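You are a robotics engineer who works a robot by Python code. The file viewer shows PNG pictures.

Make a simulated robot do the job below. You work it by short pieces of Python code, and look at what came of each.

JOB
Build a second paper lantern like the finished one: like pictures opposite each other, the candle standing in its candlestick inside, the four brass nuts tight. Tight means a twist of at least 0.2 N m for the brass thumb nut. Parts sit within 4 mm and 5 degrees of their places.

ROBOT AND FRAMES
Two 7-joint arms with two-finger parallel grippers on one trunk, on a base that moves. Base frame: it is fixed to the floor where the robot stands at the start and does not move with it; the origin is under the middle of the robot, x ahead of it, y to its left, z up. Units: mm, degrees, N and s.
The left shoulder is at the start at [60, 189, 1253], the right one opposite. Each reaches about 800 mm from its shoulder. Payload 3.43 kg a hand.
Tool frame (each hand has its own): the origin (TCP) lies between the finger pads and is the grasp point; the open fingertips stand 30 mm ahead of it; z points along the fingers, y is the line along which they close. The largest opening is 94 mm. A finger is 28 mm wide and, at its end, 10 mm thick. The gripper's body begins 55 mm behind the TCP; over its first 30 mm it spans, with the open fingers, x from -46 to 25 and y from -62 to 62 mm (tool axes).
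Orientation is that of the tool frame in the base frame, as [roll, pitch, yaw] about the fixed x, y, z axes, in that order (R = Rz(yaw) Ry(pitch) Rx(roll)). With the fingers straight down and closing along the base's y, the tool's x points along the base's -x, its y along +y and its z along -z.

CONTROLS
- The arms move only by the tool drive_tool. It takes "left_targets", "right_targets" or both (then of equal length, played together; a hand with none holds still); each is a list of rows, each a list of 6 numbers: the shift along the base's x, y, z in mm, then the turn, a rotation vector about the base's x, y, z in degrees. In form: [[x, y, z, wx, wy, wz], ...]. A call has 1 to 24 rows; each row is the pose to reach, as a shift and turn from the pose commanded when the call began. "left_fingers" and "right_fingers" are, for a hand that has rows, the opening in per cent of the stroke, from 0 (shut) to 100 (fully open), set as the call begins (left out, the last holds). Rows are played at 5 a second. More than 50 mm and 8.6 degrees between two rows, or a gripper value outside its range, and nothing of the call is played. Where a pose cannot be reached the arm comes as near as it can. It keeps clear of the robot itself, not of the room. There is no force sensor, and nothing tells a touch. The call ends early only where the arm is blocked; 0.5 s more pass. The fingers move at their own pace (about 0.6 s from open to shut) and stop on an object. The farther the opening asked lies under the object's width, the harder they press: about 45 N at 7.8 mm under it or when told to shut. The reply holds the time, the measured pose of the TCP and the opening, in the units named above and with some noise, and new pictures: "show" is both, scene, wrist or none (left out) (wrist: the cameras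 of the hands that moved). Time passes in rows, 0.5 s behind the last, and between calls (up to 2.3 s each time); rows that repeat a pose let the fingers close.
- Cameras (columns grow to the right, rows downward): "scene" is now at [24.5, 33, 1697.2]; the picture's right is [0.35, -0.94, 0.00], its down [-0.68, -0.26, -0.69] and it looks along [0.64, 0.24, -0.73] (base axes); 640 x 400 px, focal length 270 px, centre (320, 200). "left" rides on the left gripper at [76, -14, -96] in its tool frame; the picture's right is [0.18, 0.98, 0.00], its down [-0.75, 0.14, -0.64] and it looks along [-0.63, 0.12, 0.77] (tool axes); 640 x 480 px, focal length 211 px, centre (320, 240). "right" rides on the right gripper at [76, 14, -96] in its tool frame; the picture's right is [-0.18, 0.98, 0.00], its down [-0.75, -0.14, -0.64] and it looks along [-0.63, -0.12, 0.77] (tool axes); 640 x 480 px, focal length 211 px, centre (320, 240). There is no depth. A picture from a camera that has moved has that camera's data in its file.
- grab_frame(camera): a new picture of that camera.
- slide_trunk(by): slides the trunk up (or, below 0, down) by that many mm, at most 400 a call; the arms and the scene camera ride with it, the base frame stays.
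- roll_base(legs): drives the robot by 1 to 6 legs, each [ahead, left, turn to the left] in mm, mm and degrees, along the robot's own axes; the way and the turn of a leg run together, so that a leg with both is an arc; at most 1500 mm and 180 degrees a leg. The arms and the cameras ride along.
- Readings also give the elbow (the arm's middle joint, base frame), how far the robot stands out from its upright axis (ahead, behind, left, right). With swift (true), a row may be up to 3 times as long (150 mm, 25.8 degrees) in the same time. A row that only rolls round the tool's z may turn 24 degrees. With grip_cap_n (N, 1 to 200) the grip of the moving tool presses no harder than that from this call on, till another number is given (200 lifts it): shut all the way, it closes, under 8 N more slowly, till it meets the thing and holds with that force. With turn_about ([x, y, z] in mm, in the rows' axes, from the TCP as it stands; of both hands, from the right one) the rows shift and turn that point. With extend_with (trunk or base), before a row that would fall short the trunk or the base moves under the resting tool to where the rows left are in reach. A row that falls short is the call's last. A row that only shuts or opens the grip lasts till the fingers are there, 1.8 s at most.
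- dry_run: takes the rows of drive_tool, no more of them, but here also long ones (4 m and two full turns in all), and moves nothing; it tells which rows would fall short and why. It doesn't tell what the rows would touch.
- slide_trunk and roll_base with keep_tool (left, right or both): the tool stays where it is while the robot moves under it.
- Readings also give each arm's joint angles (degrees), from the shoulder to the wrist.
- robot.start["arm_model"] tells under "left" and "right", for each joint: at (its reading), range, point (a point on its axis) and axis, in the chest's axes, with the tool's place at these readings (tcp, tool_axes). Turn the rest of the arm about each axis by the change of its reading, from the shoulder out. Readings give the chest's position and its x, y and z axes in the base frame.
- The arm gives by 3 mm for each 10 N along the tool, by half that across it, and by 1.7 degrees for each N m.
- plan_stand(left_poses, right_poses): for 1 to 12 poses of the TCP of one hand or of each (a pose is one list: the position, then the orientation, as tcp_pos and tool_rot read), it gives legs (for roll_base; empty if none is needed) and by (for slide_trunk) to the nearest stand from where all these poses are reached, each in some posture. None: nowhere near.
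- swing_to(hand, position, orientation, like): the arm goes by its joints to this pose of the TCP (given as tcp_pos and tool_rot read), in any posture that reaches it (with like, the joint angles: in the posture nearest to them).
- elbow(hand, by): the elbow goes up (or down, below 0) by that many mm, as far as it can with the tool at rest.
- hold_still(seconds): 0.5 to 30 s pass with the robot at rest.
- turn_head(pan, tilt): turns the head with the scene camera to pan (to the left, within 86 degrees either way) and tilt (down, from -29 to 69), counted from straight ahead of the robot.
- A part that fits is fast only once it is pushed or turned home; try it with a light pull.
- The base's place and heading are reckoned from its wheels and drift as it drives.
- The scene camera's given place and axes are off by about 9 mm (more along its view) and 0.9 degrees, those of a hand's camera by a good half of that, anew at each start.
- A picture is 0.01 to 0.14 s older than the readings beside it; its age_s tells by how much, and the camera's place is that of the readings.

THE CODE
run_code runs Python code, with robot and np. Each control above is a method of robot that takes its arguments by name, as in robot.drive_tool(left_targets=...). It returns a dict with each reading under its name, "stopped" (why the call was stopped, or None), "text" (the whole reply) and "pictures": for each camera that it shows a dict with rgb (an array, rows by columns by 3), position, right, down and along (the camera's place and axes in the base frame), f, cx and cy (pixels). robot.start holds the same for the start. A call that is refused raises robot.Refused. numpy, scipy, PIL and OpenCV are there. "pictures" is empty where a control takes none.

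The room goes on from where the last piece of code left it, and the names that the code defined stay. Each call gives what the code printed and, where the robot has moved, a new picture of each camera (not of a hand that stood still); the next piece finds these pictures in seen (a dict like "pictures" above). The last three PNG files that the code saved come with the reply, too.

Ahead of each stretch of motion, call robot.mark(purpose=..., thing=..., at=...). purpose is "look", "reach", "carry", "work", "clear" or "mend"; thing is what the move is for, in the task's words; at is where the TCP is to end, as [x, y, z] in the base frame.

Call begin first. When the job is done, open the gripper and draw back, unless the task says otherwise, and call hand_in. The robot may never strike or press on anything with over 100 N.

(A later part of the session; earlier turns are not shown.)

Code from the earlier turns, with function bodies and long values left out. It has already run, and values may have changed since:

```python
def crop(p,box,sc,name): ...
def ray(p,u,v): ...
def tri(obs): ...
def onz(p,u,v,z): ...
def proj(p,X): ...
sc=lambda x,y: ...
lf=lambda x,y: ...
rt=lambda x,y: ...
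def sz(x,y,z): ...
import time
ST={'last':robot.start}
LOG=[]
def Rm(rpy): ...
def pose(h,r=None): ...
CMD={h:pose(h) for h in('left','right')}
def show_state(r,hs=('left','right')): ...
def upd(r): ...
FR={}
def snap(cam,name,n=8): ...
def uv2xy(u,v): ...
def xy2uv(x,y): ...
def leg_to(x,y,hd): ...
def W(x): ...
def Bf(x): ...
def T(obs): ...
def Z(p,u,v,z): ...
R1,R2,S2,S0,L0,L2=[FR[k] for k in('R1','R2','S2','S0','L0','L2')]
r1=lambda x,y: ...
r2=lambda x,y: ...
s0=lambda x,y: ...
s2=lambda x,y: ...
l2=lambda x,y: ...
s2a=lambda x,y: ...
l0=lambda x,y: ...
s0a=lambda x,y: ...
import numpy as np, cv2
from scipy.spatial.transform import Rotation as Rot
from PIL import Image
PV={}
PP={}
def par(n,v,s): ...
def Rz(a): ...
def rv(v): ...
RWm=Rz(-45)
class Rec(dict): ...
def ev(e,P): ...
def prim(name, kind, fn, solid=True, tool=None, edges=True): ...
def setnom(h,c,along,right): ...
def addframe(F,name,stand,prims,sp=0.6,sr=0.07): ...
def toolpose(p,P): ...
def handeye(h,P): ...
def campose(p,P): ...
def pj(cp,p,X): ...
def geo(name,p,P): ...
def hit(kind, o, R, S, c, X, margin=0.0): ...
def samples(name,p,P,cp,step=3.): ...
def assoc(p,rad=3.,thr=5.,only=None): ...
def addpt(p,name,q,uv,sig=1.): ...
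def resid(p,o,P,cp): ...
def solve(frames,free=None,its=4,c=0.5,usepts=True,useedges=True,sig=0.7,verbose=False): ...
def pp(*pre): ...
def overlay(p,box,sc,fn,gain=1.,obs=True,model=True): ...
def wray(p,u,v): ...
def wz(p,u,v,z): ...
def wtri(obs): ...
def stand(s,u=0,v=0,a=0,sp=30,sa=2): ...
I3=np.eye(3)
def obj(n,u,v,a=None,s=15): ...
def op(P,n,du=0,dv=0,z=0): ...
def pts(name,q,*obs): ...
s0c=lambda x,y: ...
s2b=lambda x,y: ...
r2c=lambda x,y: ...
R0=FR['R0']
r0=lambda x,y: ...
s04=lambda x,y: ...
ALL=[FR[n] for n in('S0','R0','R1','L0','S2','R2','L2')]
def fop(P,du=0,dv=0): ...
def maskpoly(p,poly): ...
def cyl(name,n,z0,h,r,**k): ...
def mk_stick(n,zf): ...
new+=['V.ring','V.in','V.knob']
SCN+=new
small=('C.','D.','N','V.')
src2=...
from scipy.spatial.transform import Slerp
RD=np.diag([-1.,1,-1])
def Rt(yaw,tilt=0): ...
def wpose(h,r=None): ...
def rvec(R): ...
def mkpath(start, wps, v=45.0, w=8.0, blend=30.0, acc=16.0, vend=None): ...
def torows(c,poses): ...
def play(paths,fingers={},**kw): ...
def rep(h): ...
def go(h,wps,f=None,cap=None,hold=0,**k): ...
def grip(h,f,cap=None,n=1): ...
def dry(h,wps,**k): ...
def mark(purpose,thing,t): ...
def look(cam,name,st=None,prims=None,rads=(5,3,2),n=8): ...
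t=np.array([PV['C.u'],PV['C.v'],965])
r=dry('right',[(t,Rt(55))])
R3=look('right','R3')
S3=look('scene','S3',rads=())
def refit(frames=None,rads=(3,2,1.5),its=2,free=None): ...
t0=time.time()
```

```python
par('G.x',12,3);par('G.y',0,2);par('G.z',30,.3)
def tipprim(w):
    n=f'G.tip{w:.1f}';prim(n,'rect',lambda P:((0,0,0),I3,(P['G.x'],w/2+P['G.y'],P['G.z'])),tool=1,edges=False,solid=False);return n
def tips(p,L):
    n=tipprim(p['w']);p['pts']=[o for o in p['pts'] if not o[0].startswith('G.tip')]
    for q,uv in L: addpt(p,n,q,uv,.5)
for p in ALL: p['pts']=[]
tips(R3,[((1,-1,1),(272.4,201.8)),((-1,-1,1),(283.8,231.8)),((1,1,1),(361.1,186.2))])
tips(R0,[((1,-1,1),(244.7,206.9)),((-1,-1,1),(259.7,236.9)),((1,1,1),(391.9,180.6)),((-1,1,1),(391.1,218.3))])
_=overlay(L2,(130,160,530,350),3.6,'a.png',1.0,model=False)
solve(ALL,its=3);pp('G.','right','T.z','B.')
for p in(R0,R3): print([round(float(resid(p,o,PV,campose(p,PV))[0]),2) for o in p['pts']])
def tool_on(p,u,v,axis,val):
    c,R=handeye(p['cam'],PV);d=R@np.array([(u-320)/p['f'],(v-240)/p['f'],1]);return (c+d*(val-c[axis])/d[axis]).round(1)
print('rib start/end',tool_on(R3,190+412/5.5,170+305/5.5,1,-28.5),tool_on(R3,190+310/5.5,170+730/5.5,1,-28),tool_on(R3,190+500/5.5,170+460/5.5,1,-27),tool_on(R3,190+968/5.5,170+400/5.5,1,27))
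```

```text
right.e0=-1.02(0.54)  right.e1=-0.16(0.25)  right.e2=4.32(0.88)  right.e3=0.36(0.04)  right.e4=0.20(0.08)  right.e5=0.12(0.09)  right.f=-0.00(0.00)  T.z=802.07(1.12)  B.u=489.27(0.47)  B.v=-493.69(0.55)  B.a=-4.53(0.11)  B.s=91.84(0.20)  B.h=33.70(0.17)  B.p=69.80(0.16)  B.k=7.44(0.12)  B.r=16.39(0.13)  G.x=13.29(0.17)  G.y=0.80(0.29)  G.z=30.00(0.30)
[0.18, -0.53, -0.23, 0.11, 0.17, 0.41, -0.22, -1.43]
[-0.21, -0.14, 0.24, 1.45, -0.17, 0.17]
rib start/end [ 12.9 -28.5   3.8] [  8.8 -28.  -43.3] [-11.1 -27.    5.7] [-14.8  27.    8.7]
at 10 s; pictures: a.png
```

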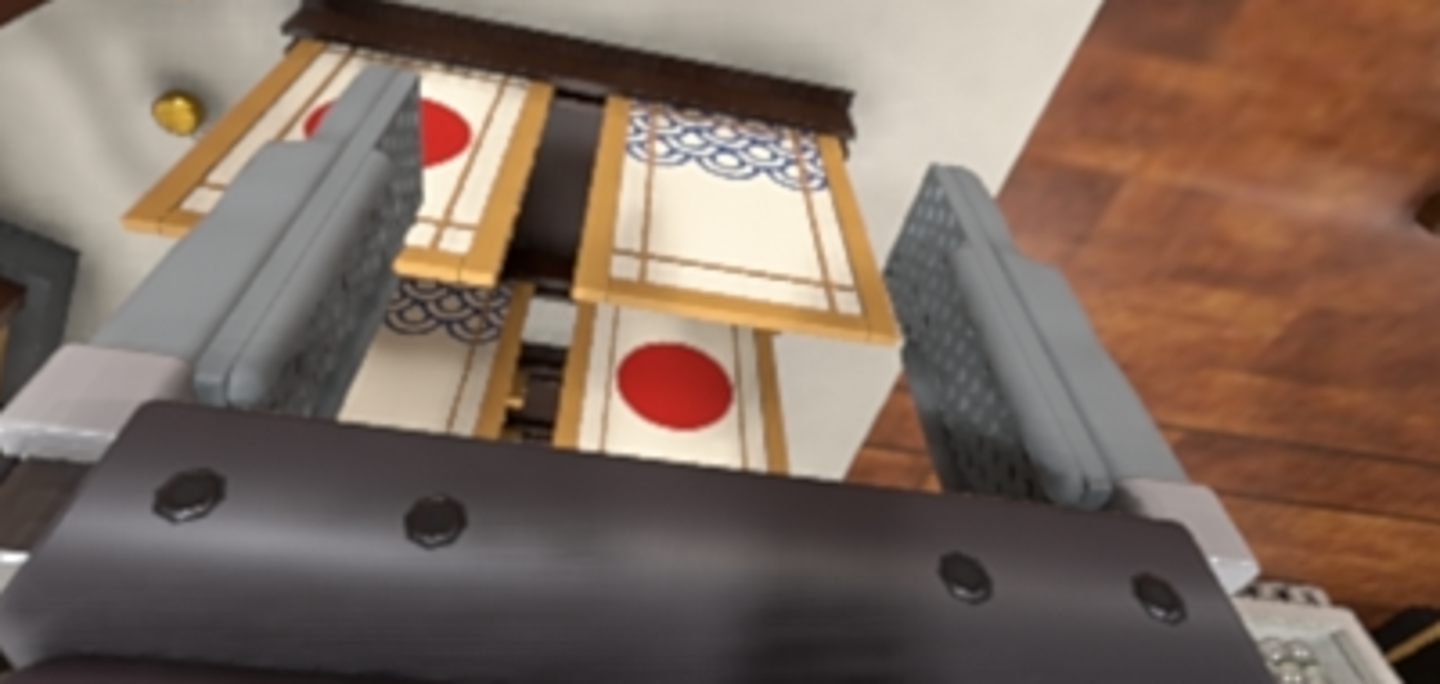

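```python
tips(L2,[((1,-1,1),(246.4,180.0)),((-1,-1,1),(247.5,216.4)),((1,1,1),(388.9,205.8)),((-1,1,1),(375.6,234.4))])
par('C.rc',14,.3)
solve(ALL,its=2);pp('G.','left','right','T.z')
def bias(p):
    t,R=toolpose(p,PV);return t-p['cmd'][0],rvec(R@p['cmd'][1].T)
b,br=bias(R3);print(b.round(2),br.round(2))
t=np.array([PV['C.u'],PV['C.v'],PV['T.z']+PV['C.h1']+PV['C.hd']+33.5])-b*[1,1,1];print(t)
go('right',[(t,Rt(55))],f=48,v=30)
R4=look('right','R4');print(bias(R4))
refit([R4,R3],free=lambda n:n.startswith(('C.','R4.')))
tt,Rr=toolpose(R4,PV);print('cup in tool',Rr.T@(np.array([PV['C.u'],PV['C.v'],PV['T.z']+PV['C.h1']+PV['C.hd']])-tt));pp('C.')
_=overlay(R4,(220,130,420,320),5,'a.png',1.6)
```

```text
right.e0=-0.90(0.52)  right.e1=-0.01(0.20)  right.e2=4.19(0.84)  right.e3=0.36(0.04)  right.e4=0.14(0.05)  right.e5=0.20(0.05)  right.f=-0.00(0.00)  left.e0=1.47(0.56)  left.e1=1.88(0.27)  left.e2=-2.06(0.88)  left.e3=0.58(0.06)  left.e4=-0.01(0.07)  left.e5=-0.11(0.06)  left.f=0.00(0.00)  T.z=801.51(0.83)  G.x=13.35(0.14)  G.y=0.98(0.28)  G.z=29.99(0.30)
[0.3  1.31 0.56] [ 0.03 -0.03  0.04]
[ 591.6814424  -684.9492782   881.48764789]
t=11.5 right W [ 592.1 -683.6  880.9] -cmd [ 0.4  1.3 -0.6] [0.11 0.16 0.  ] w 47.9 q [30.6, 52.4, 34.2, 71.3, 0.0, 22.2, -86.2] chest z 1253.3
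R4 {'R4': (1172, 0.2)} [np.float64(0.12), np.float64(-0.11), np.float64(-0.08), np.float64(0.02), np.float64(-0.04), np.float64(0.03)]
(array([ 0.10329466,  1.85552574, -0.23415015]), array([0.08765959, 0.15988087, 0.05663977]))
{'R4': (1176, 0.18), 'R3': (1437, 0.15)}
cup in tool [ 0.90290014 -0.44538627 31.4364921 ]
C.u=591.61(0.18)  C.v=-684.04(0.18)  C.r=15.26(0.25)  C.h1=47.82(0.61)  C.rd=27.58(0.10)  C.hd=0.52(0.37)  C.rc=14.28(0.09)  C.hc=17.43(0.23)  C.ri=12.03(0.11)
at 12 s; pictures: scene, right, a.png
```

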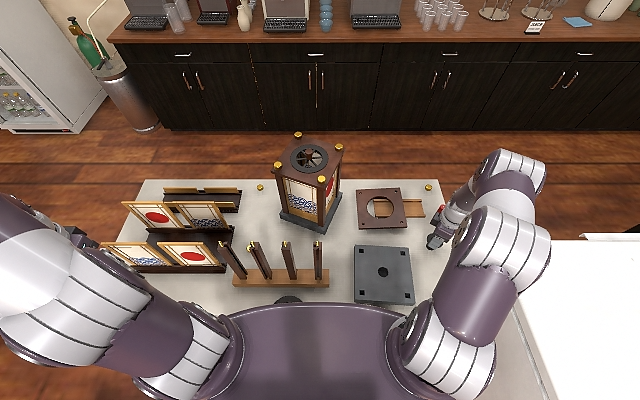

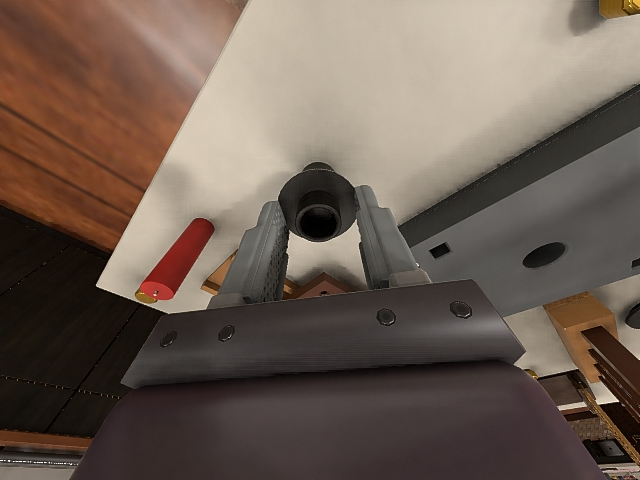

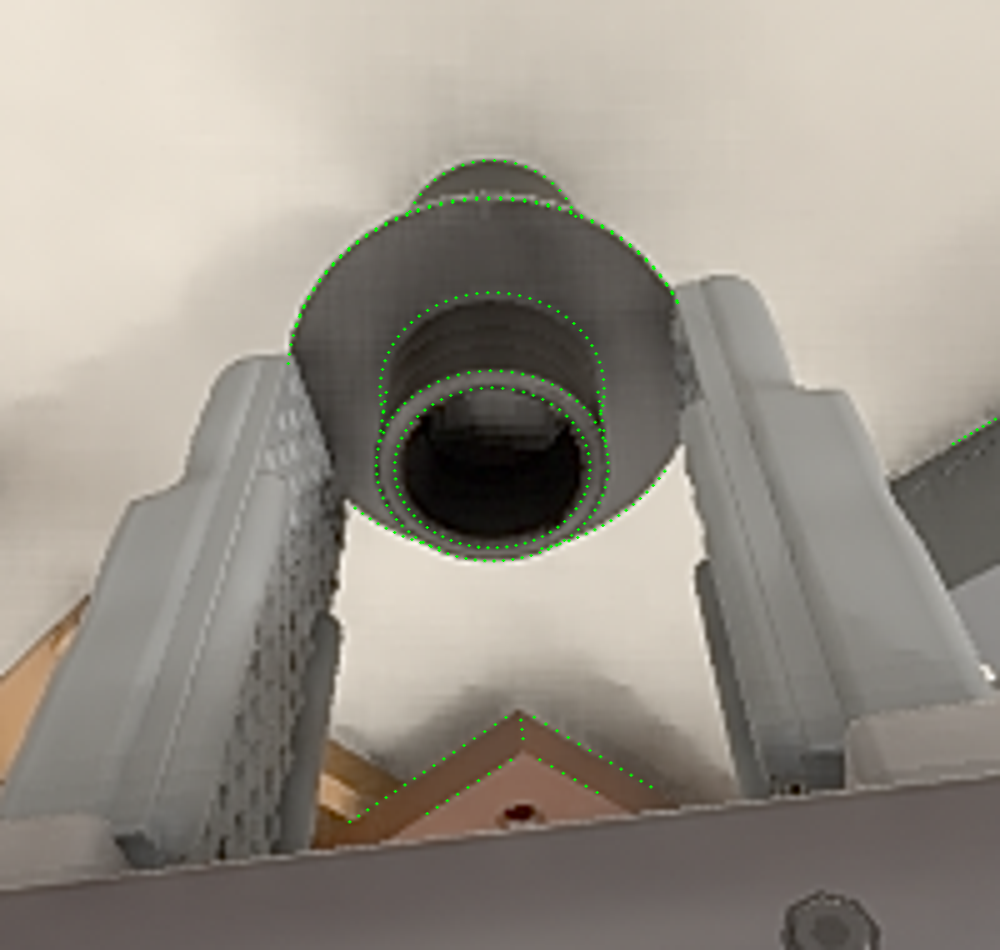

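```python
grip('right',0,cap=30)
b=np.array([0.2,1.2,0.]);c=CMD['right'][0]
# held candlestick, in the tool's frame: origin at its foot, z up along the part
FLIP=np.diag([1.,-1,-1])
def held(n,x,y,z,sxy=1.,sz=1.,sa=1.,syaw=.3):
    par(n+'.x',x,sxy);par(n+'.y',y,sxy);par(n+'.z',z,sz);par(n+'.rx',0,sa);par(n+'.ry',0,sa);par(n+'.rz',0,syaw)
def hp(P,n,dz=0,dx=0,dy=0,piv=0):
    # x,y: place of the part's axis at tool z = piv; z: tool z of its foot
    R=rv([P[n+'.rx'],P[n+'.ry'],P[n+'.rz']])@FLIP
    return np.array([P[n+'.x'],P[n+'.y'],piv])+R@np.array([dx,dy,dz-(P[n+'.z']-piv)]),R
held('HC',0.9,0,79.8,sz=.4)
prim('HC.stem','cyl',lambda P:(*hp(P,'HC',piv=22),(P['C.r'],P['C.r'],P['C.h1'])),tool=1)
prim('HC.dish','cyl',lambda P:(*hp(P,'HC',P['C.h1'],piv=22),(P['C.rd'],P['C.rd'],P['C.hd'])),tool=1)
prim('HC.cup','cyl',lambda P:(*hp(P,'HC',P['C.h1']+P['C.hd'],piv=22),(P['C.rc'],P['C.rc'],P['C.hc'])),tool=1,edges='nobot')
prim('HC.in','circ',lambda P:(*hp(P,'HC',P['C.h1']+P['C.hd'],piv=22),(P['C.ri'],P['C.ri'],P['C.hc'])),tool=1)
def without(*pre): return [n for n in SCN if not n.startswith(pre)]
SCN=without('C.');HCp=['HC.stem','HC.dish','HC.cup','HC.in']
Rp=Rt(85.5);tp=np.array([PV['B.u'],PV['B.v'],PV['T.z']+PV['B.h']+79.8+7])-Rp@[.9,0,0]-b
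mark('carry','candlestick',tp-[0,0,30])
go('right',[(c+[0,0,65],Rt(55)),(tp+[0,0,25],Rp),(tp,Rp)],blend=22)
R5=look('right','R5',prims=SCN+HCp);print(bias(R5))
refit([R5],free=lambda n:n.startswith(('HC.','R5.')));pp('HC')
def wpt(p,name,q):
    o,R,S=geo(name,p,PV);return o+R@(np.array(q)*S)
print('foot - hole',wpt(R5,'HC.stem',(0,0,0))-wpt(R5,'B.hole',(0,0,1)))
_=overlay(R5,(220,110,420,300),5,'a.png',1.6)
```

```text
t=12.9 right W [ 591.7 -682.9  881.8] -cmd [0.  2.  0.3] [-0.06 -0.08 -0.1 ] w 28.1 q [30.8, 52.1, 34.4, 71.6, 0.2, 21.8, -86.4] chest z 1253.3
t=15.1 right W [ 490.2 -495.8  921.3] -cmd [ 1.  -2.  -0.8] [ 0.02  0.3  -0.1 ] w 28.0 q [6.0, 18.4, 61.9, 97.0, 0.8, 2.7, -92.7] chest z 1252.9
R5 {'R5': (1048, 0.19)} [np.float64(0.42), np.float64(0.31), np.float64(-0.44), np.float64(-0.05), np.float64(-0.03), np.float64(0.0)]
(array([ 1.26614462, -0.48608462, -0.28358167]), array([-0.00773189,  0.23758724, -0.10259553]))
{'R5': (1032, 0.18)}
HC.x=0.71(0.15)  HC.y=0.16(0.10)  HC.z=79.94(0.25)  HC.rx=0.31(0.58)  HC.ry=0.02(0.42)  HC.rz=0.00(0.30)
foot - hole [ 0.90349751 -1.53885448  6.57761522]
at 15 s; pictures: scene, right, a.png
```

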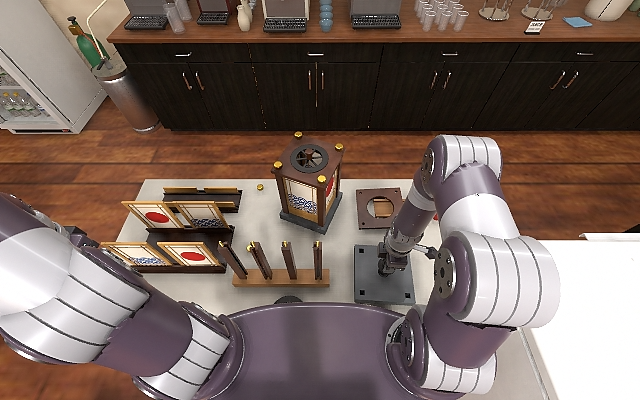

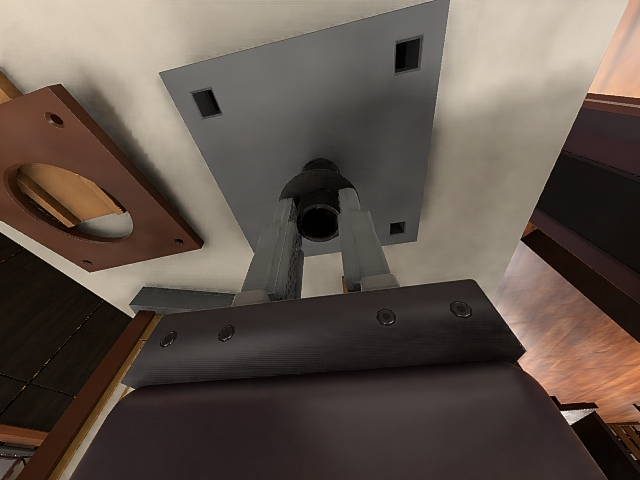

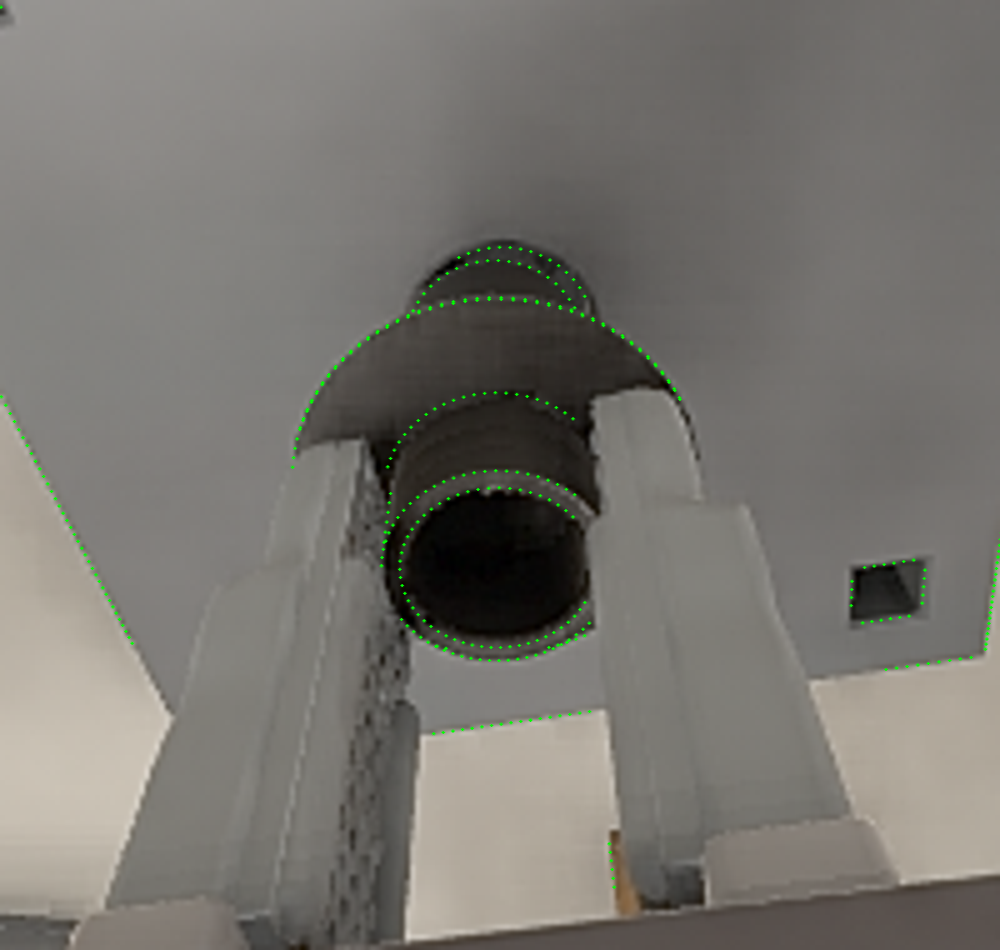

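```python
def depthview(p,name,zs,box,sc,fn,gain=2.5):
    im=overlay(p,box,sc,None,gain,model=False);o,R,S=geo(name,p,PV);cp=campose(p,PV);th=np.linspace(0,2*np.pi,50)
    for dz,col in zip(zs,[(255,0,0),(0,255,0),(0,128,255),(255,255,0)]):
        X=o+(np.stack([np.cos(th),np.sin(th),1+0*th],1)*S-[0,0,dz])@R.T
        for q in (pj(cp,p,X)[0]-box[:2])*sc: cv2.circle(im,(int(q[0]),int(q[1])),2,col,-1)
    Image.fromarray(im).save(fn)
depthview(R2,'B.hole',[0,15,30],(285,40,335,95),16,'a.png')
e=wpt(R5,'HC.stem',(0,0,0))-wpt(R5,'B.hole',(0,0,1))
go('right',[(CMD['right'][0]-e+[0,0,1.0],Rp)],v=4)
R6=look('right','R6',prims=SCN+HCp,rads=(3,2,1.5));print(bias(R6))
print('foot - hole',wpt(R6,'HC.stem',(0,0,0))-wpt(R6,'B.hole',(0,0,1)))
_=overlay(R6,(270,140,370,220),10,'b.png',2,model=False)
```

```text
t=16.4 right W [ 489.  -494.1  916.1] -cmd [ 0.7 -1.8 -0.4] [-0.08  0.31 -0.1 ] w 28.0 q [5.9, 17.5, 65.5, 94.0, -0.9, 3.1, -90.9] chest z 1251.7
R6 {'R6': (1057, 0.18)} [np.float64(-0.11), np.float64(-0.06), np.float64(-0.03), np.float64(-0.03), np.float64(0.02), np.float64(0.03)]
(array([ 0.27310316, -1.17983494, -0.79358139]), array([-0.13233483,  0.26819679, -0.12578318]))
foot - hole [-1.03768778 -0.86754096  0.4913417 ]
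at 16 s; pictures: scene, right, a.png, b.png
```

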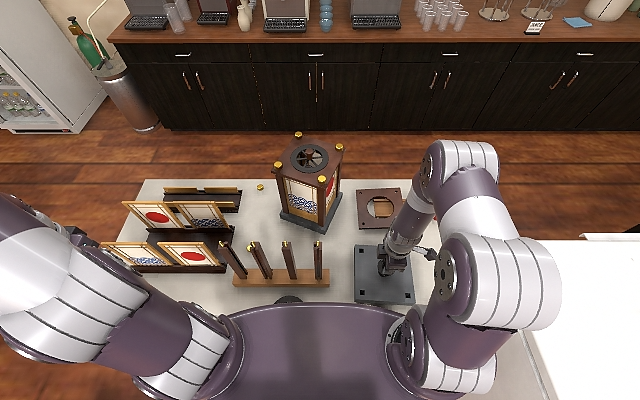

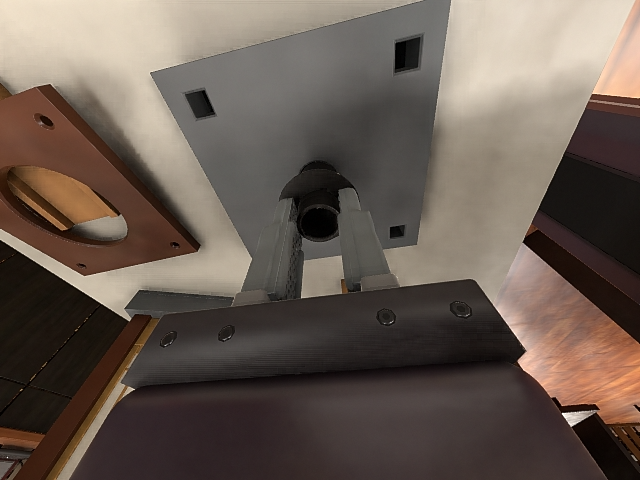

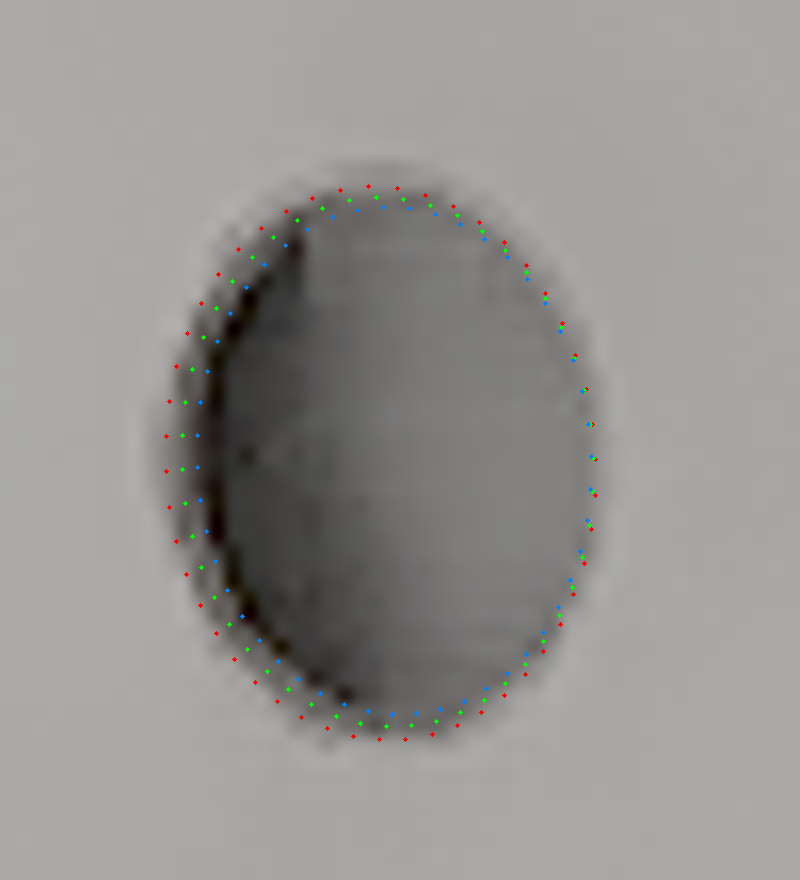

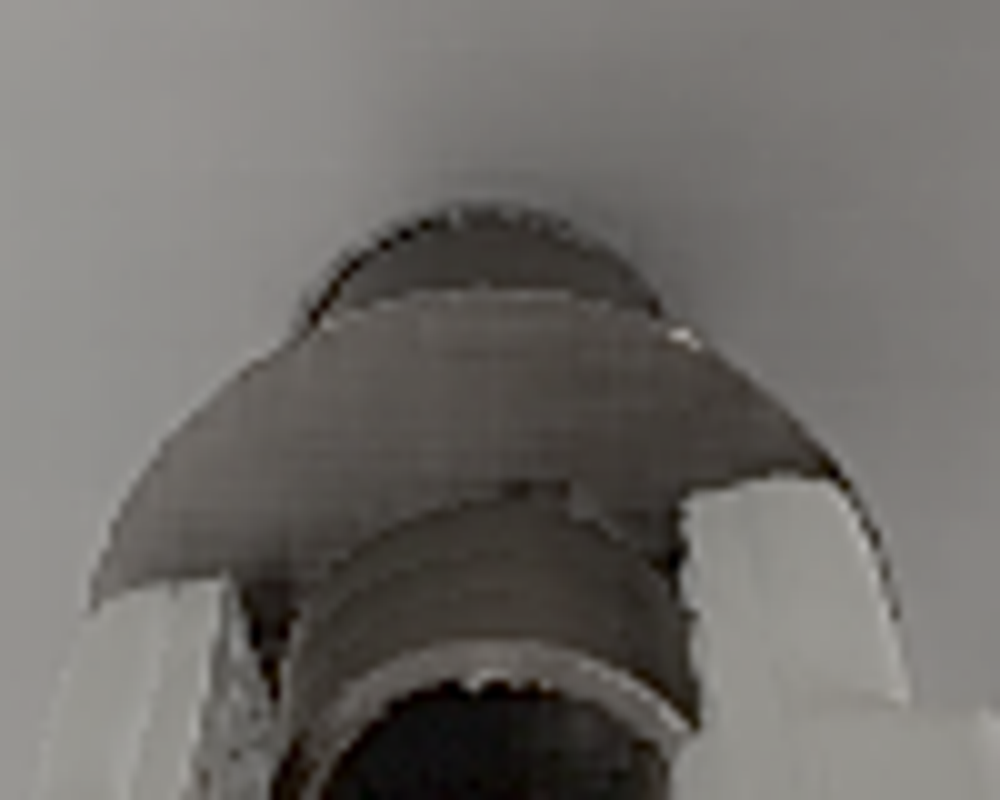

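```python
c=CMD['right'][0]+[0.8,0.8,0]
go('right',[(c+[0,0,-1],Rp,2),(c+[0,0,-25],Rp,7)],blend=1,acc=4)
R7=look('right','R7',prims=SCN+HCp,rads=(3,2,1.5));print(bias(R7))
print('foot - hole',wpt(R7,'HC.stem',(0,0,0))-wpt(R7,'B.hole',(0,0,1)))
def imdiff(a,b,box): 
    x=a['img'][box[1]:box[3],box[0]:box[2]].mean(2);y=b['img'][box[1]:box[3],box[0]:box[2]].mean(2);return cv2.phaseCorrelate(x,y,cv2.createHanningWindow(x.shape[::-1],cv2.CV_32F))
print(imdiff(R6,R7,(296,196,342,246)))
_=overlay(R7,(220,110,420,300),5,'a.png',1.6)
```

```text
t=18.0 right W [ 489.4 -492.5  891.2] -cmd [ 0.3 -1.  -0.3] [-0.08  0.21 -0.1 ] w 28.0 q [5.3, 17.4, 74.5, 84.0, -1.9, 4.1, -89.4] chest z 1251.7
R7 {'R7': (1043, 0.18)} [np.float64(0.36), np.float64(0.46), np.float64(-0.27), np.float64(-0.06), np.float64(0.0), np.float64(-0.03)]
(array([ 0.48070143, -0.3221163 ,  0.09681204]), array([-0.21253885,  0.19114175, -0.11227655]))
foot - hole [  0.07750553   0.6781528  -23.61719341]
((-0.10976962027878301, 0.2636988294784466), 1.0435371057192484)
at 18 s; pictures: scene, right, a.png
```

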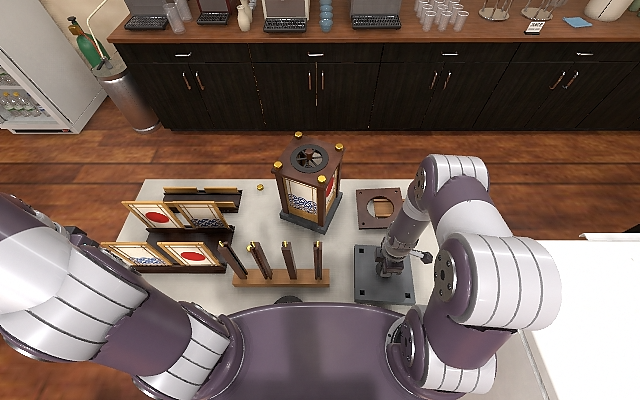

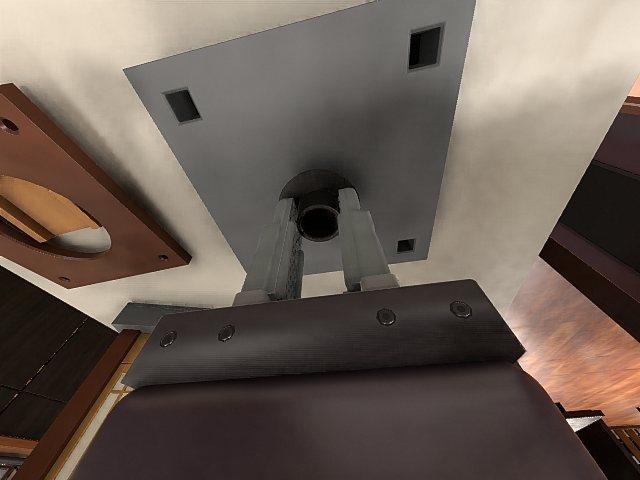

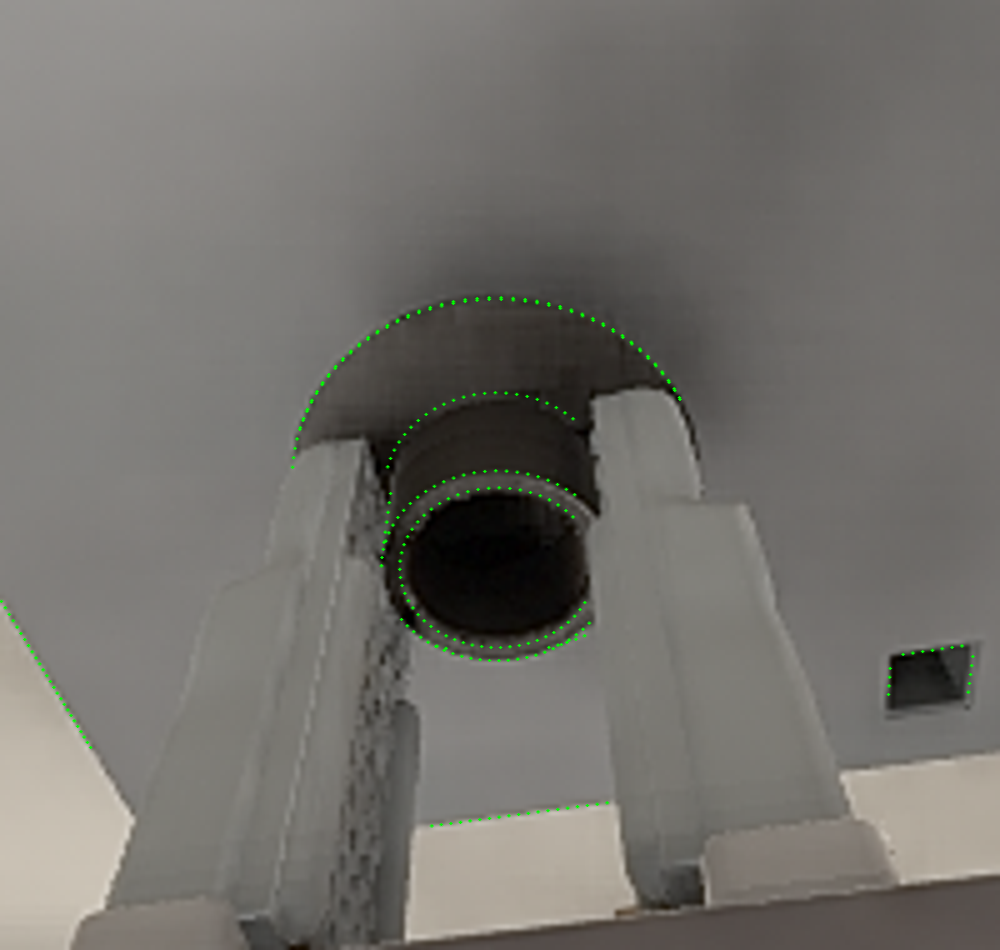

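```python
mark('work','candlestick',CMD['right'][0]-[0,0,5])
go('right',[(CMD['right'][0]+[0,-.2,-5],Rp,2.5)],acc=4)
R8=look('right','R8',prims=SCN+HCp,rads=(3,2,1.5));print(bias(R8))
print('foot - hole',wpt(R8,'HC.stem',(0,0,0))-wpt(R8,'B.hole',(0,0,1)))
print(imdiff(R7,R8,(296,196,342,246)))
```

```text
t=18.7 right W [ 489.5 -492.4  891. ] -cmd [ 0.3 -0.7  4.5] [-0.08  0.21 -0.1 ] w 28.0 q [5.3, 17.9, 74.5, 83.7, -1.6, 4.0, -89.6] chest z 1252.7
R8 {'R8': (1045, 0.18)} [np.float64(0.74), np.float64(0.61), np.float64(-0.47), np.float64(-0.07), np.float64(-0.0), np.float64(0.01)]
(array([ 0.44589598, -0.12730047,  3.87620443]), array([-0.19402399,  0.1655419 , -0.10991344]))
foot - hole [  0.07847751   0.69876396 -24.83819933]
((0.09872813703941574, 0.07969666945358256), 1.0338996416330337)
at 19 s; pictures: scene
```

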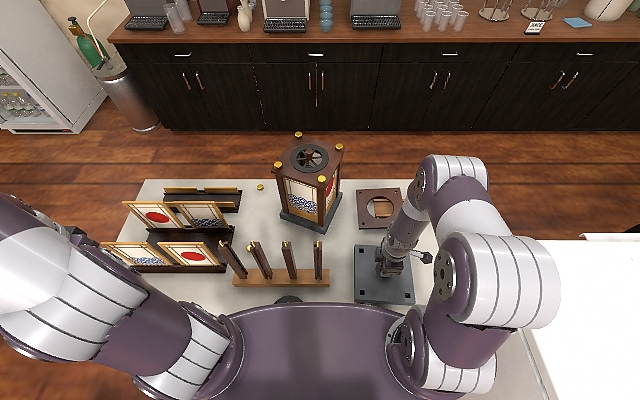

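```python
go('right',[(CMD['right'][0]+[0,0,-5],Rp,2.5)],acc=4)
R9=look('right','R9',prims=SCN+HCp,rads=(3,2,1.5));print(bias(R9))
print('foot - hole',wpt(R9,'HC.stem',(0,0,0))-wpt(R9,'B.hole',(0,0,1)))
print(imdiff(R8,R9,(296,196,342,246)))
_=overlay(R9,(380,0,480,100),9,'a.png',2.5,model=False)
```

```text
t=19.7 right W [ 489.2 -492.8  886.2] -cmd [ 0.1 -1.1  4.7] [-0.08  0.21 -0.  ] w 27.7 q [5.4, 17.2, 75.5, 82.8, -1.9, 4.6, -89.6] chest z 1249.4
R9 {'R9': (1031, 0.19)} [np.float64(0.64), np.float64(0.16), np.float64(0.14), np.float64(-0.09), np.float64(-0.02), np.float64(0.01)]
(array([ 2.55783758e-03, -4.31398258e-01,  5.81030575e+00]), array([-0.24708151,  0.17299015,  0.04808448]))
foot - hole [ -0.37280786   0.32058931 -27.90311394]
((-0.2730971713952002, 0.8395593574603488), 1.0086386197805404)
at 20 s; pictures: scene, right, a.png
```

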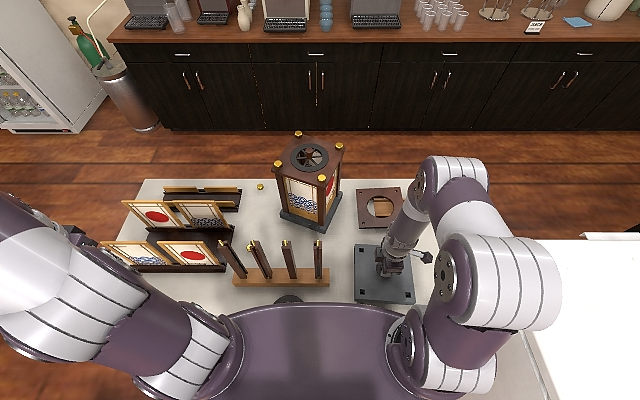

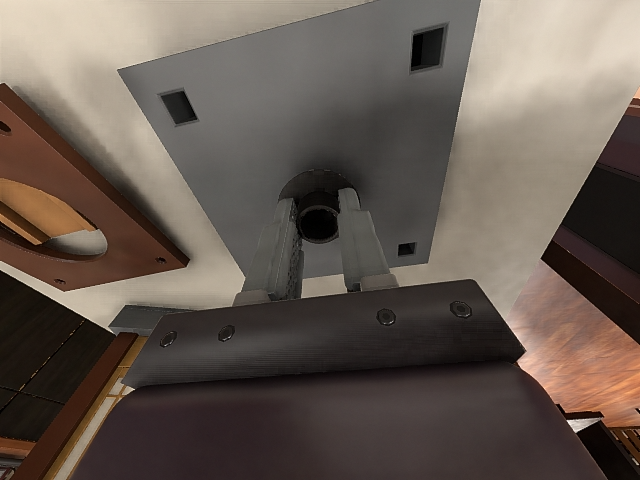

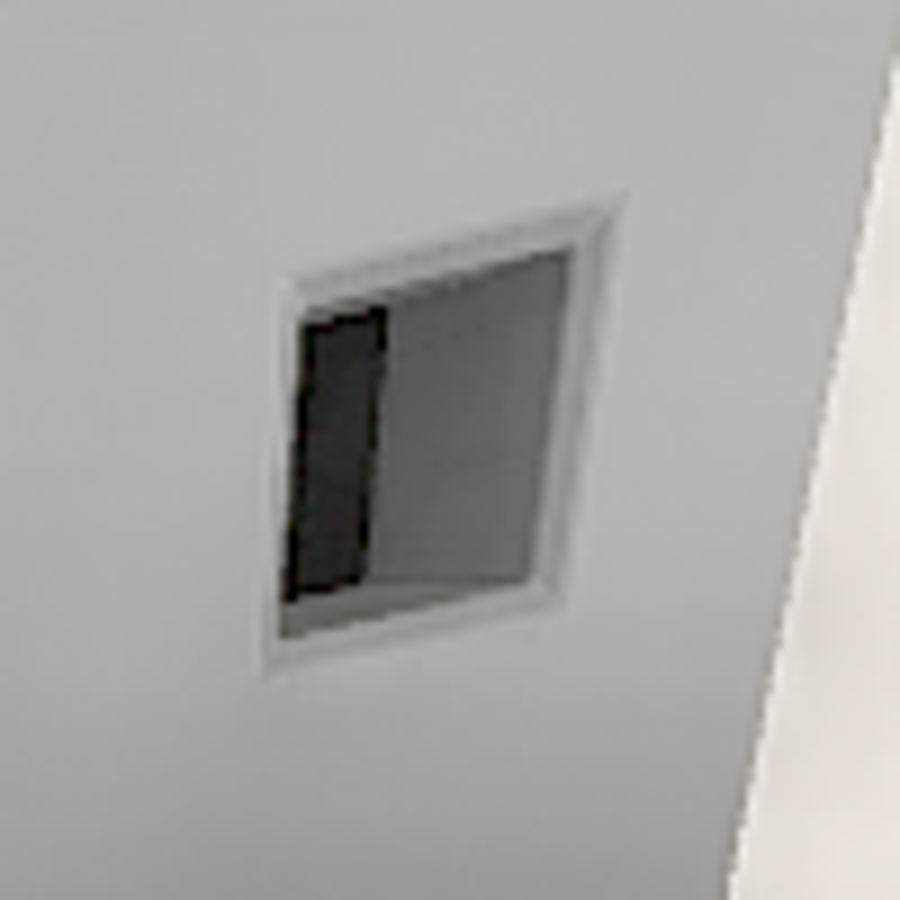

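```python
sav={k:PV[k] for k in PV if k.startswith('HC.')}
for k in sav: PP[k]=(PV[k],{'x':1,'y':1,'z':3}.get(k[3:],.3))
for p in (R5,R7,R8,R9):
    refit([p],free=lambda n:n.startswith(('HC.',)),rads=(2,1.5));print(p['name'],[round(PV[k],2) for k in sav],'foot',(wpt(p,'HC.stem',(0,0,0))-wpt(p,'B.hole',(0,0,1))).round(2))
    PV.update(sav)
o,R,S=geo('B.sNR',R9,PV)
def onplane(p,u,v,o,n):
    c,d=wray(p,u,v);return c+d*((o-c)@n)/(d@n)
top=o+[0,0,S[2]]
for nm,(x,y) in dict(outerA=(622,193),outerB=(560,605),outerC=(265,672),outerD=(283,277)).items(): print(nm,(R.T@(onplane(R9,380+x/9,y/9,top,np.array([0,0,1.]))-top)).round(2))
for nm,(x,y) in dict(A=(572,247),B=(530,580),C=(278,640),D=(302,312)).items(): print(nm,(R.T@(onplane(R9,380+x/9,y/9,top-[0,0,1.5],np.array([0,0,1.]))-top)).round(2))
print('floor',(R.T@(onplane(R9,380+365/9,582/9,top-R[:,0]*7,R[:,0])-top)).round(2))
```

```text
{'R5': (1033, 0.18)}
R5 [np.float64(0.64), np.float64(0.14), np.float64(80.08), np.float64(0.33), np.float64(0.01), np.float64(0.0)] foot [ 0.95 -1.47  6.44]
{'R7': (1042, 0.18)}
R7 [np.float64(0.62), np.float64(-0.02), np.float64(80.14), np.float64(0.31), np.float64(0.17), np.float64(0.0)] foot [  0.25   0.6  -23.81]
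{'R8': (1043, 0.18)}
R8 [np.float64(0.62), np.float64(-0.03), np.float64(80.15), np.float64(0.3), np.float64(0.16), np.float64(0.0)] foot [  0.25   0.62 -25.05]
{'R9': (1036, 0.17)}
R9 [np.float64(1.21), np.float64(-0.12), np.float64(77.87), np.float64(0.34), np.float64(-0.02), np.float64(-0.0)] foot [ -0.11  -0.15 -25.83]
outerA [-9.09 -8.71  0.  ]
outerB [-8.89  8.56  0.  ]
outerC [8.03 8.59 0.  ]
outerD [ 8.46 -8.71  0.  ]
A [-7.49 -7.09 -1.5 ]
B [-7.6   7.16 -1.5 ]
C [ 6.89  7.29 -1.5 ]
D [ 6.81 -7.14 -1.5 ]
floor [ -7.     6.96 -26.05]
at 20 s; pictures: none, as the robot has not moved
```

```python
go('right',[(CMD['right'][0]+[0,0,9.5],Rp,4)],acc=5)
PV['HC.z']=77.87;PV['HC.x']=1.2
R10=look('right','R10',prims=SCN+HCp,rads=(3,2,1.5));print(bias(R10))
refit([R10],free=lambda n:n.startswith(('HC.',)),rads=(2,1.5));pp('HC')
print('foot - hole',wpt(R10,'HC.stem',(0,0,0))-wpt(R10,'B.hole',(0,0,1)))
print(imdiff(R9,R10,(296,196,342,246)))
```

```text
t=20.6 right W [ 487.7 -492.2  890.8] -cmd [-1.4 -0.5 -0.2] [-0.21 -0.08 -0.1 ] w 27.6 q [5.4, 16.0, 75.6, 84.0, -2.3, 4.2, -89.0] chest z 1250.0
R10 {'R10': (1037, 0.16)} [np.float64(0.92), np.float64(-0.19), np.float64(-0.88), np.float64(-0.03), np.float64(0.04), np.float64(-0.02)]
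(array([-0.15165752, -0.24572884, -0.46821649]), array([-0.27535458, -0.0922713 , -0.08181006]))
{'R10': (1030, 0.16)}
HC.x=1.21(0.22)  HC.y=-0.11(0.13)  HC.z=77.83(0.36)  HC.rx=0.34(0.28)  HC.ry=-0.02(0.26)  HC.rz=-0.00(0.30)
foot - hole [ 8.34087166e-02 -4.63686466e-03 -2.25654255e+01]
((-0.06928687572235503, -0.028185804335471687), 1.0203073109189669)
at 21 s; pictures: scene, right
```

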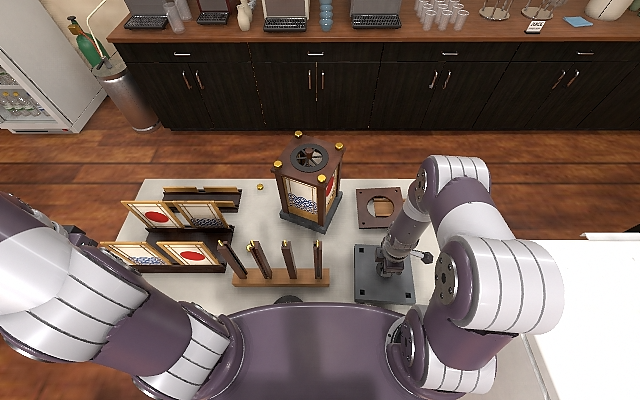

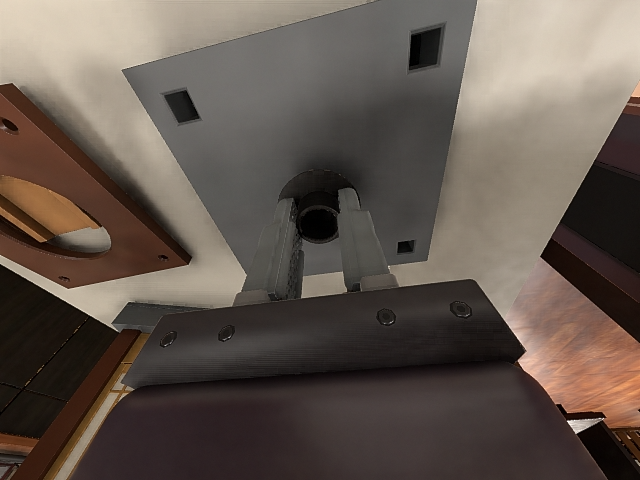

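```python
go('right',[(CMD['right'][0]+[0,0,-4.0],Rp,2.5)],acc=4)
mark('clear','candlestick',CMD['right'][0]+[0,0,50])
grip('right',48)
obj('C2',PV['B.u'],PV['B.v'],s=1);par('C2.z',PV['B.h']-25.3,1.5)
SCN+=mk_stick('C2',lambda P:P['C2.z'])
c=CMD['right'][0];tD=np.array([PV['D.u'],PV['D.v'],PV['T.z']+PV['D.h']+5])
print(np.hypot(*(tD[:2]-(xy2uv(315.6,-73.7)+[60,-189]))))
dry('right',[(c+[0,0,70],Rp),(tD+[0,0,65],Rt(20)),(tD,Rt(20))])
mark('reach','candle',tD)
go('right',[(c+[0,0,70],Rp),(tD+[0,0,65],Rt(20))],f=44)
R11=look('right','R11');print(bias(R11))
_=overlay(R11,(0,0,640,340),2.2,'a.png',1.3)
```

```text
t=21.2 right W [ 489.8 -492.1  887.7] -cmd [ 0.7 -0.4  0.7] [-0.2   0.02  0.  ] w 27.6 q [5.4, 17.0, 75.5, 83.3, -2.0, 4.2, -89.3] chest z 1250.1
t=22.2 right W [ 487.5 -491.   887.1] -cmd [-1.6  0.7  0.1] [-0.19  0.12 -0.  ] w 47.9 q [5.2, 16.9, 75.7, 83.3, -2.2, 4.2, -89.0] chest z 1249.2
547.1142339188921
every row is in reach
t=25.7 right W [ 708.2 -732.3  951. ] -cmd [0.3 0.2 1.2] [ 0.23 -0.34 -0.2 ] w 43.6 q [28.9, 65.4, 23.9, 36.4, 0.4, 54.0, -49.5] chest z 1252.5
R11 {'R11': (766, 0.16)} [np.float64(-0.27), np.float64(0.52), np.float64(-0.4), np.float64(-0.06), np.float64(0.01), np.float64(-0.01)]
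(array([-0.98123919,  0.76988694,  1.29486949]), array([ 0.12497739, -0.27672829, -0.22387624]))
at 26 s; pictures: scene, right, a.png
```

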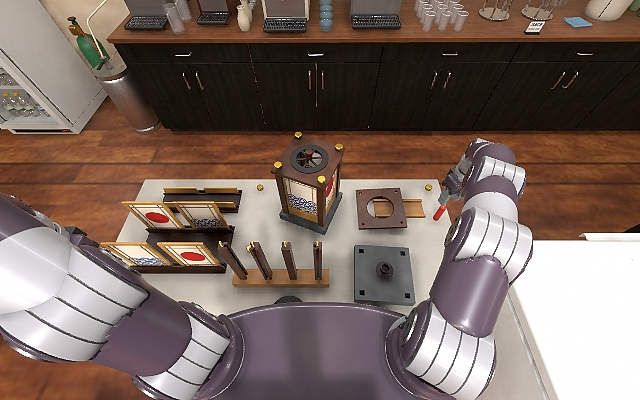

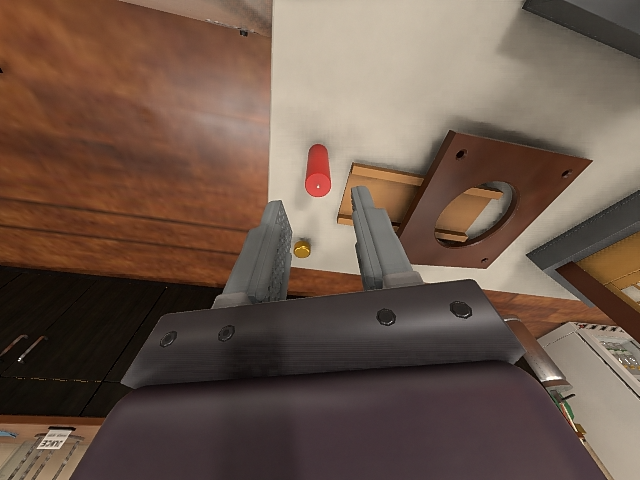

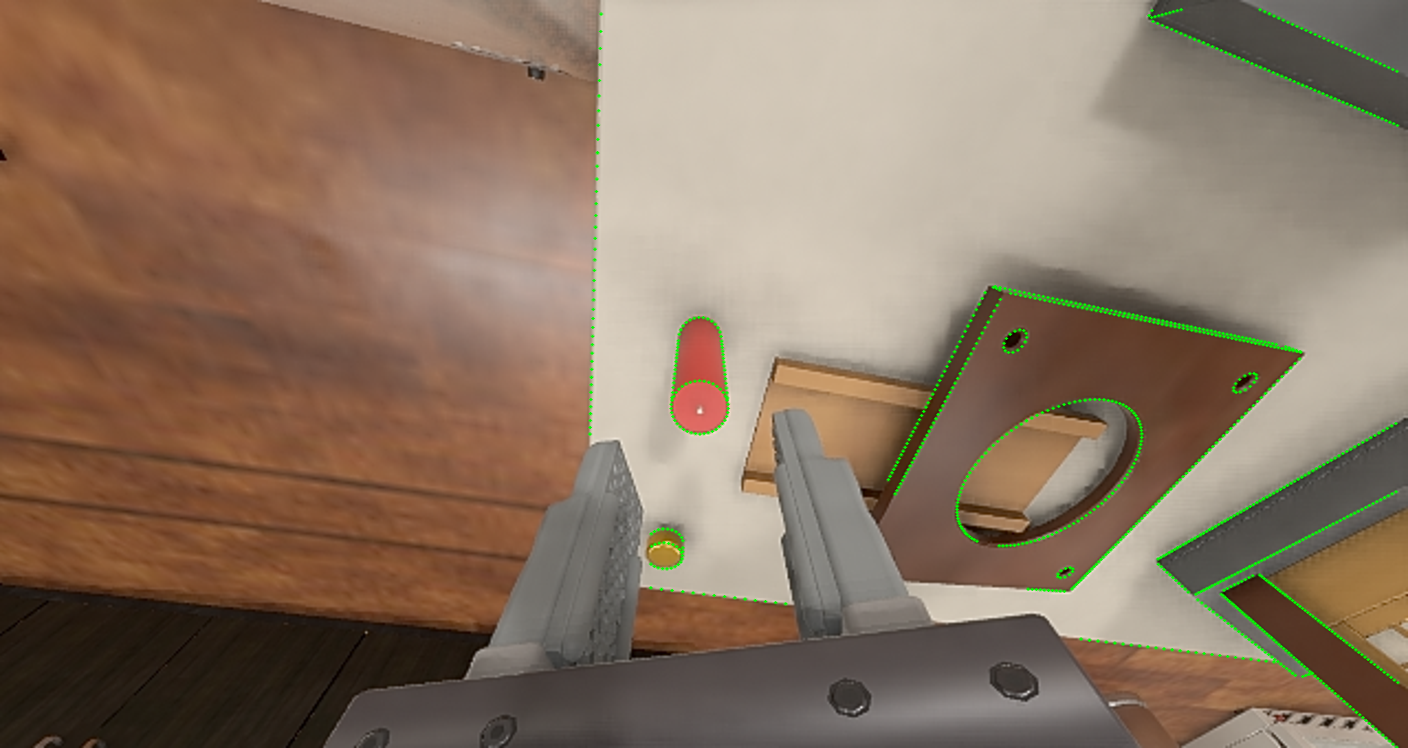

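```python
for p in (R6,R8,R9,R10): ALL.remove(p) if False else None
ALL=[p for p in ALL if p['name'] not in('R6','R8','R9','R10')]
for k in sav: PP[k]=(sav[k],.5)
refit(rads=(2,1.5));pp('T.z','B.','D.','right','P.','C.')
b,br=bias(R11);print(b,br)
tD=np.array([PV['D.u'],PV['D.v'],PV['T.z']+PV['D.h']+2])-b*[.8,.8,.5]
go('right',[(tD,Rt(20))],v=25)
R12=look('right','R12',rads=(3,2));print(bias(R12))
tt,Rr=toolpose(R12,PV);x=Rr.T@(wpt(R12,'D.c',(0,0,0))-tt);print('candle foot in tool',x,Rr.T@(wpt(R12,'D.c',(0,0,1))-tt))
_=overlay(R12,(220,110,420,300),5,'a.png',1.3)
```

```text
{'S0': (1033, 0.16), 'R0': (945, 0.12), 'R1': (798, 0.18), 'L0': (783, 0.23), 'S2': (814, 0.18), 'R2': (1045, 0.12), 'L2': (923, 0.19), 'R3': (1435, 0.14), 'S3': (1016, 0.18), 'R4': (1186, 0.15), 'R5': (1031, 0.14), 'R7': (1037, 0.15), 'R11': (760, 0.13)}
right.e0=-0.70(0.38)  right.e1=0.12(0.34)  right.e2=4.46(0.62)  right.e3=0.37(0.03)  right.e4=0.16(0.07)  right.e5=0.14(0.08)  right.f=-0.00(0.00)  T.z=801.91(0.65)  B.u=489.00(0.42)  B.v=-494.04(0.42)  B.a=-4.62(0.09)  B.s=91.91(0.13)  B.h=33.55(0.09)  B.p=69.76(0.11)  B.k=7.27(0.04)  B.r=16.42(0.11)  P.s=10.78(0.03)  P.h=231.41(0.36)  P.st=21.79(0.43)  P.sr=2.30(0.21)  C.u=591.50(0.44)  C.v=-684.10(0.43)  C.r=15.36(0.16)  C.h1=47.19(0.34)  C.rd=27.68(0.07)  C.hd=0.25(0.28)  C.rc=14.29(0.07)  C.hc=17.70(0.18)  C.ri=12.02(0.08)  D.u=707.46(0.57)  D.v=-732.61(0.54)  D.r=10.80(0.05)  D.h=78.05(0.25)
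[-0.95720774  0.52586595  1.4877408 ] [ 0.18438129 -0.29668861 -0.21812954]
t=27.1 right W [ 708.2 -731.8  881.1] -cmd [-0.1  1.2 -0.1] [ 0.23 -0.34 -0.2 ] w 43.6 q [28.8, 80.4, 15.8, 32.1, 0.4, 51.5, -49.4] chest z 1253.6
R12 {'R12': (576, 0.14)} [np.float64(-0.15), np.float64(-0.0), np.float64(0.35), np.float64(-0.05), np.float64(0.02), np.float64(-0.07)]
(array([-0.20068335,  1.28676999,  0.33532595]), array([ 0.19715584, -0.24354188, -0.20792591]))
candle foot in tool [ 1.23654271 -0.7660597  79.63785202] [ 0.8331731  -0.62641698  1.58605281]
at 27 s; pictures: scene, right, a.png
```

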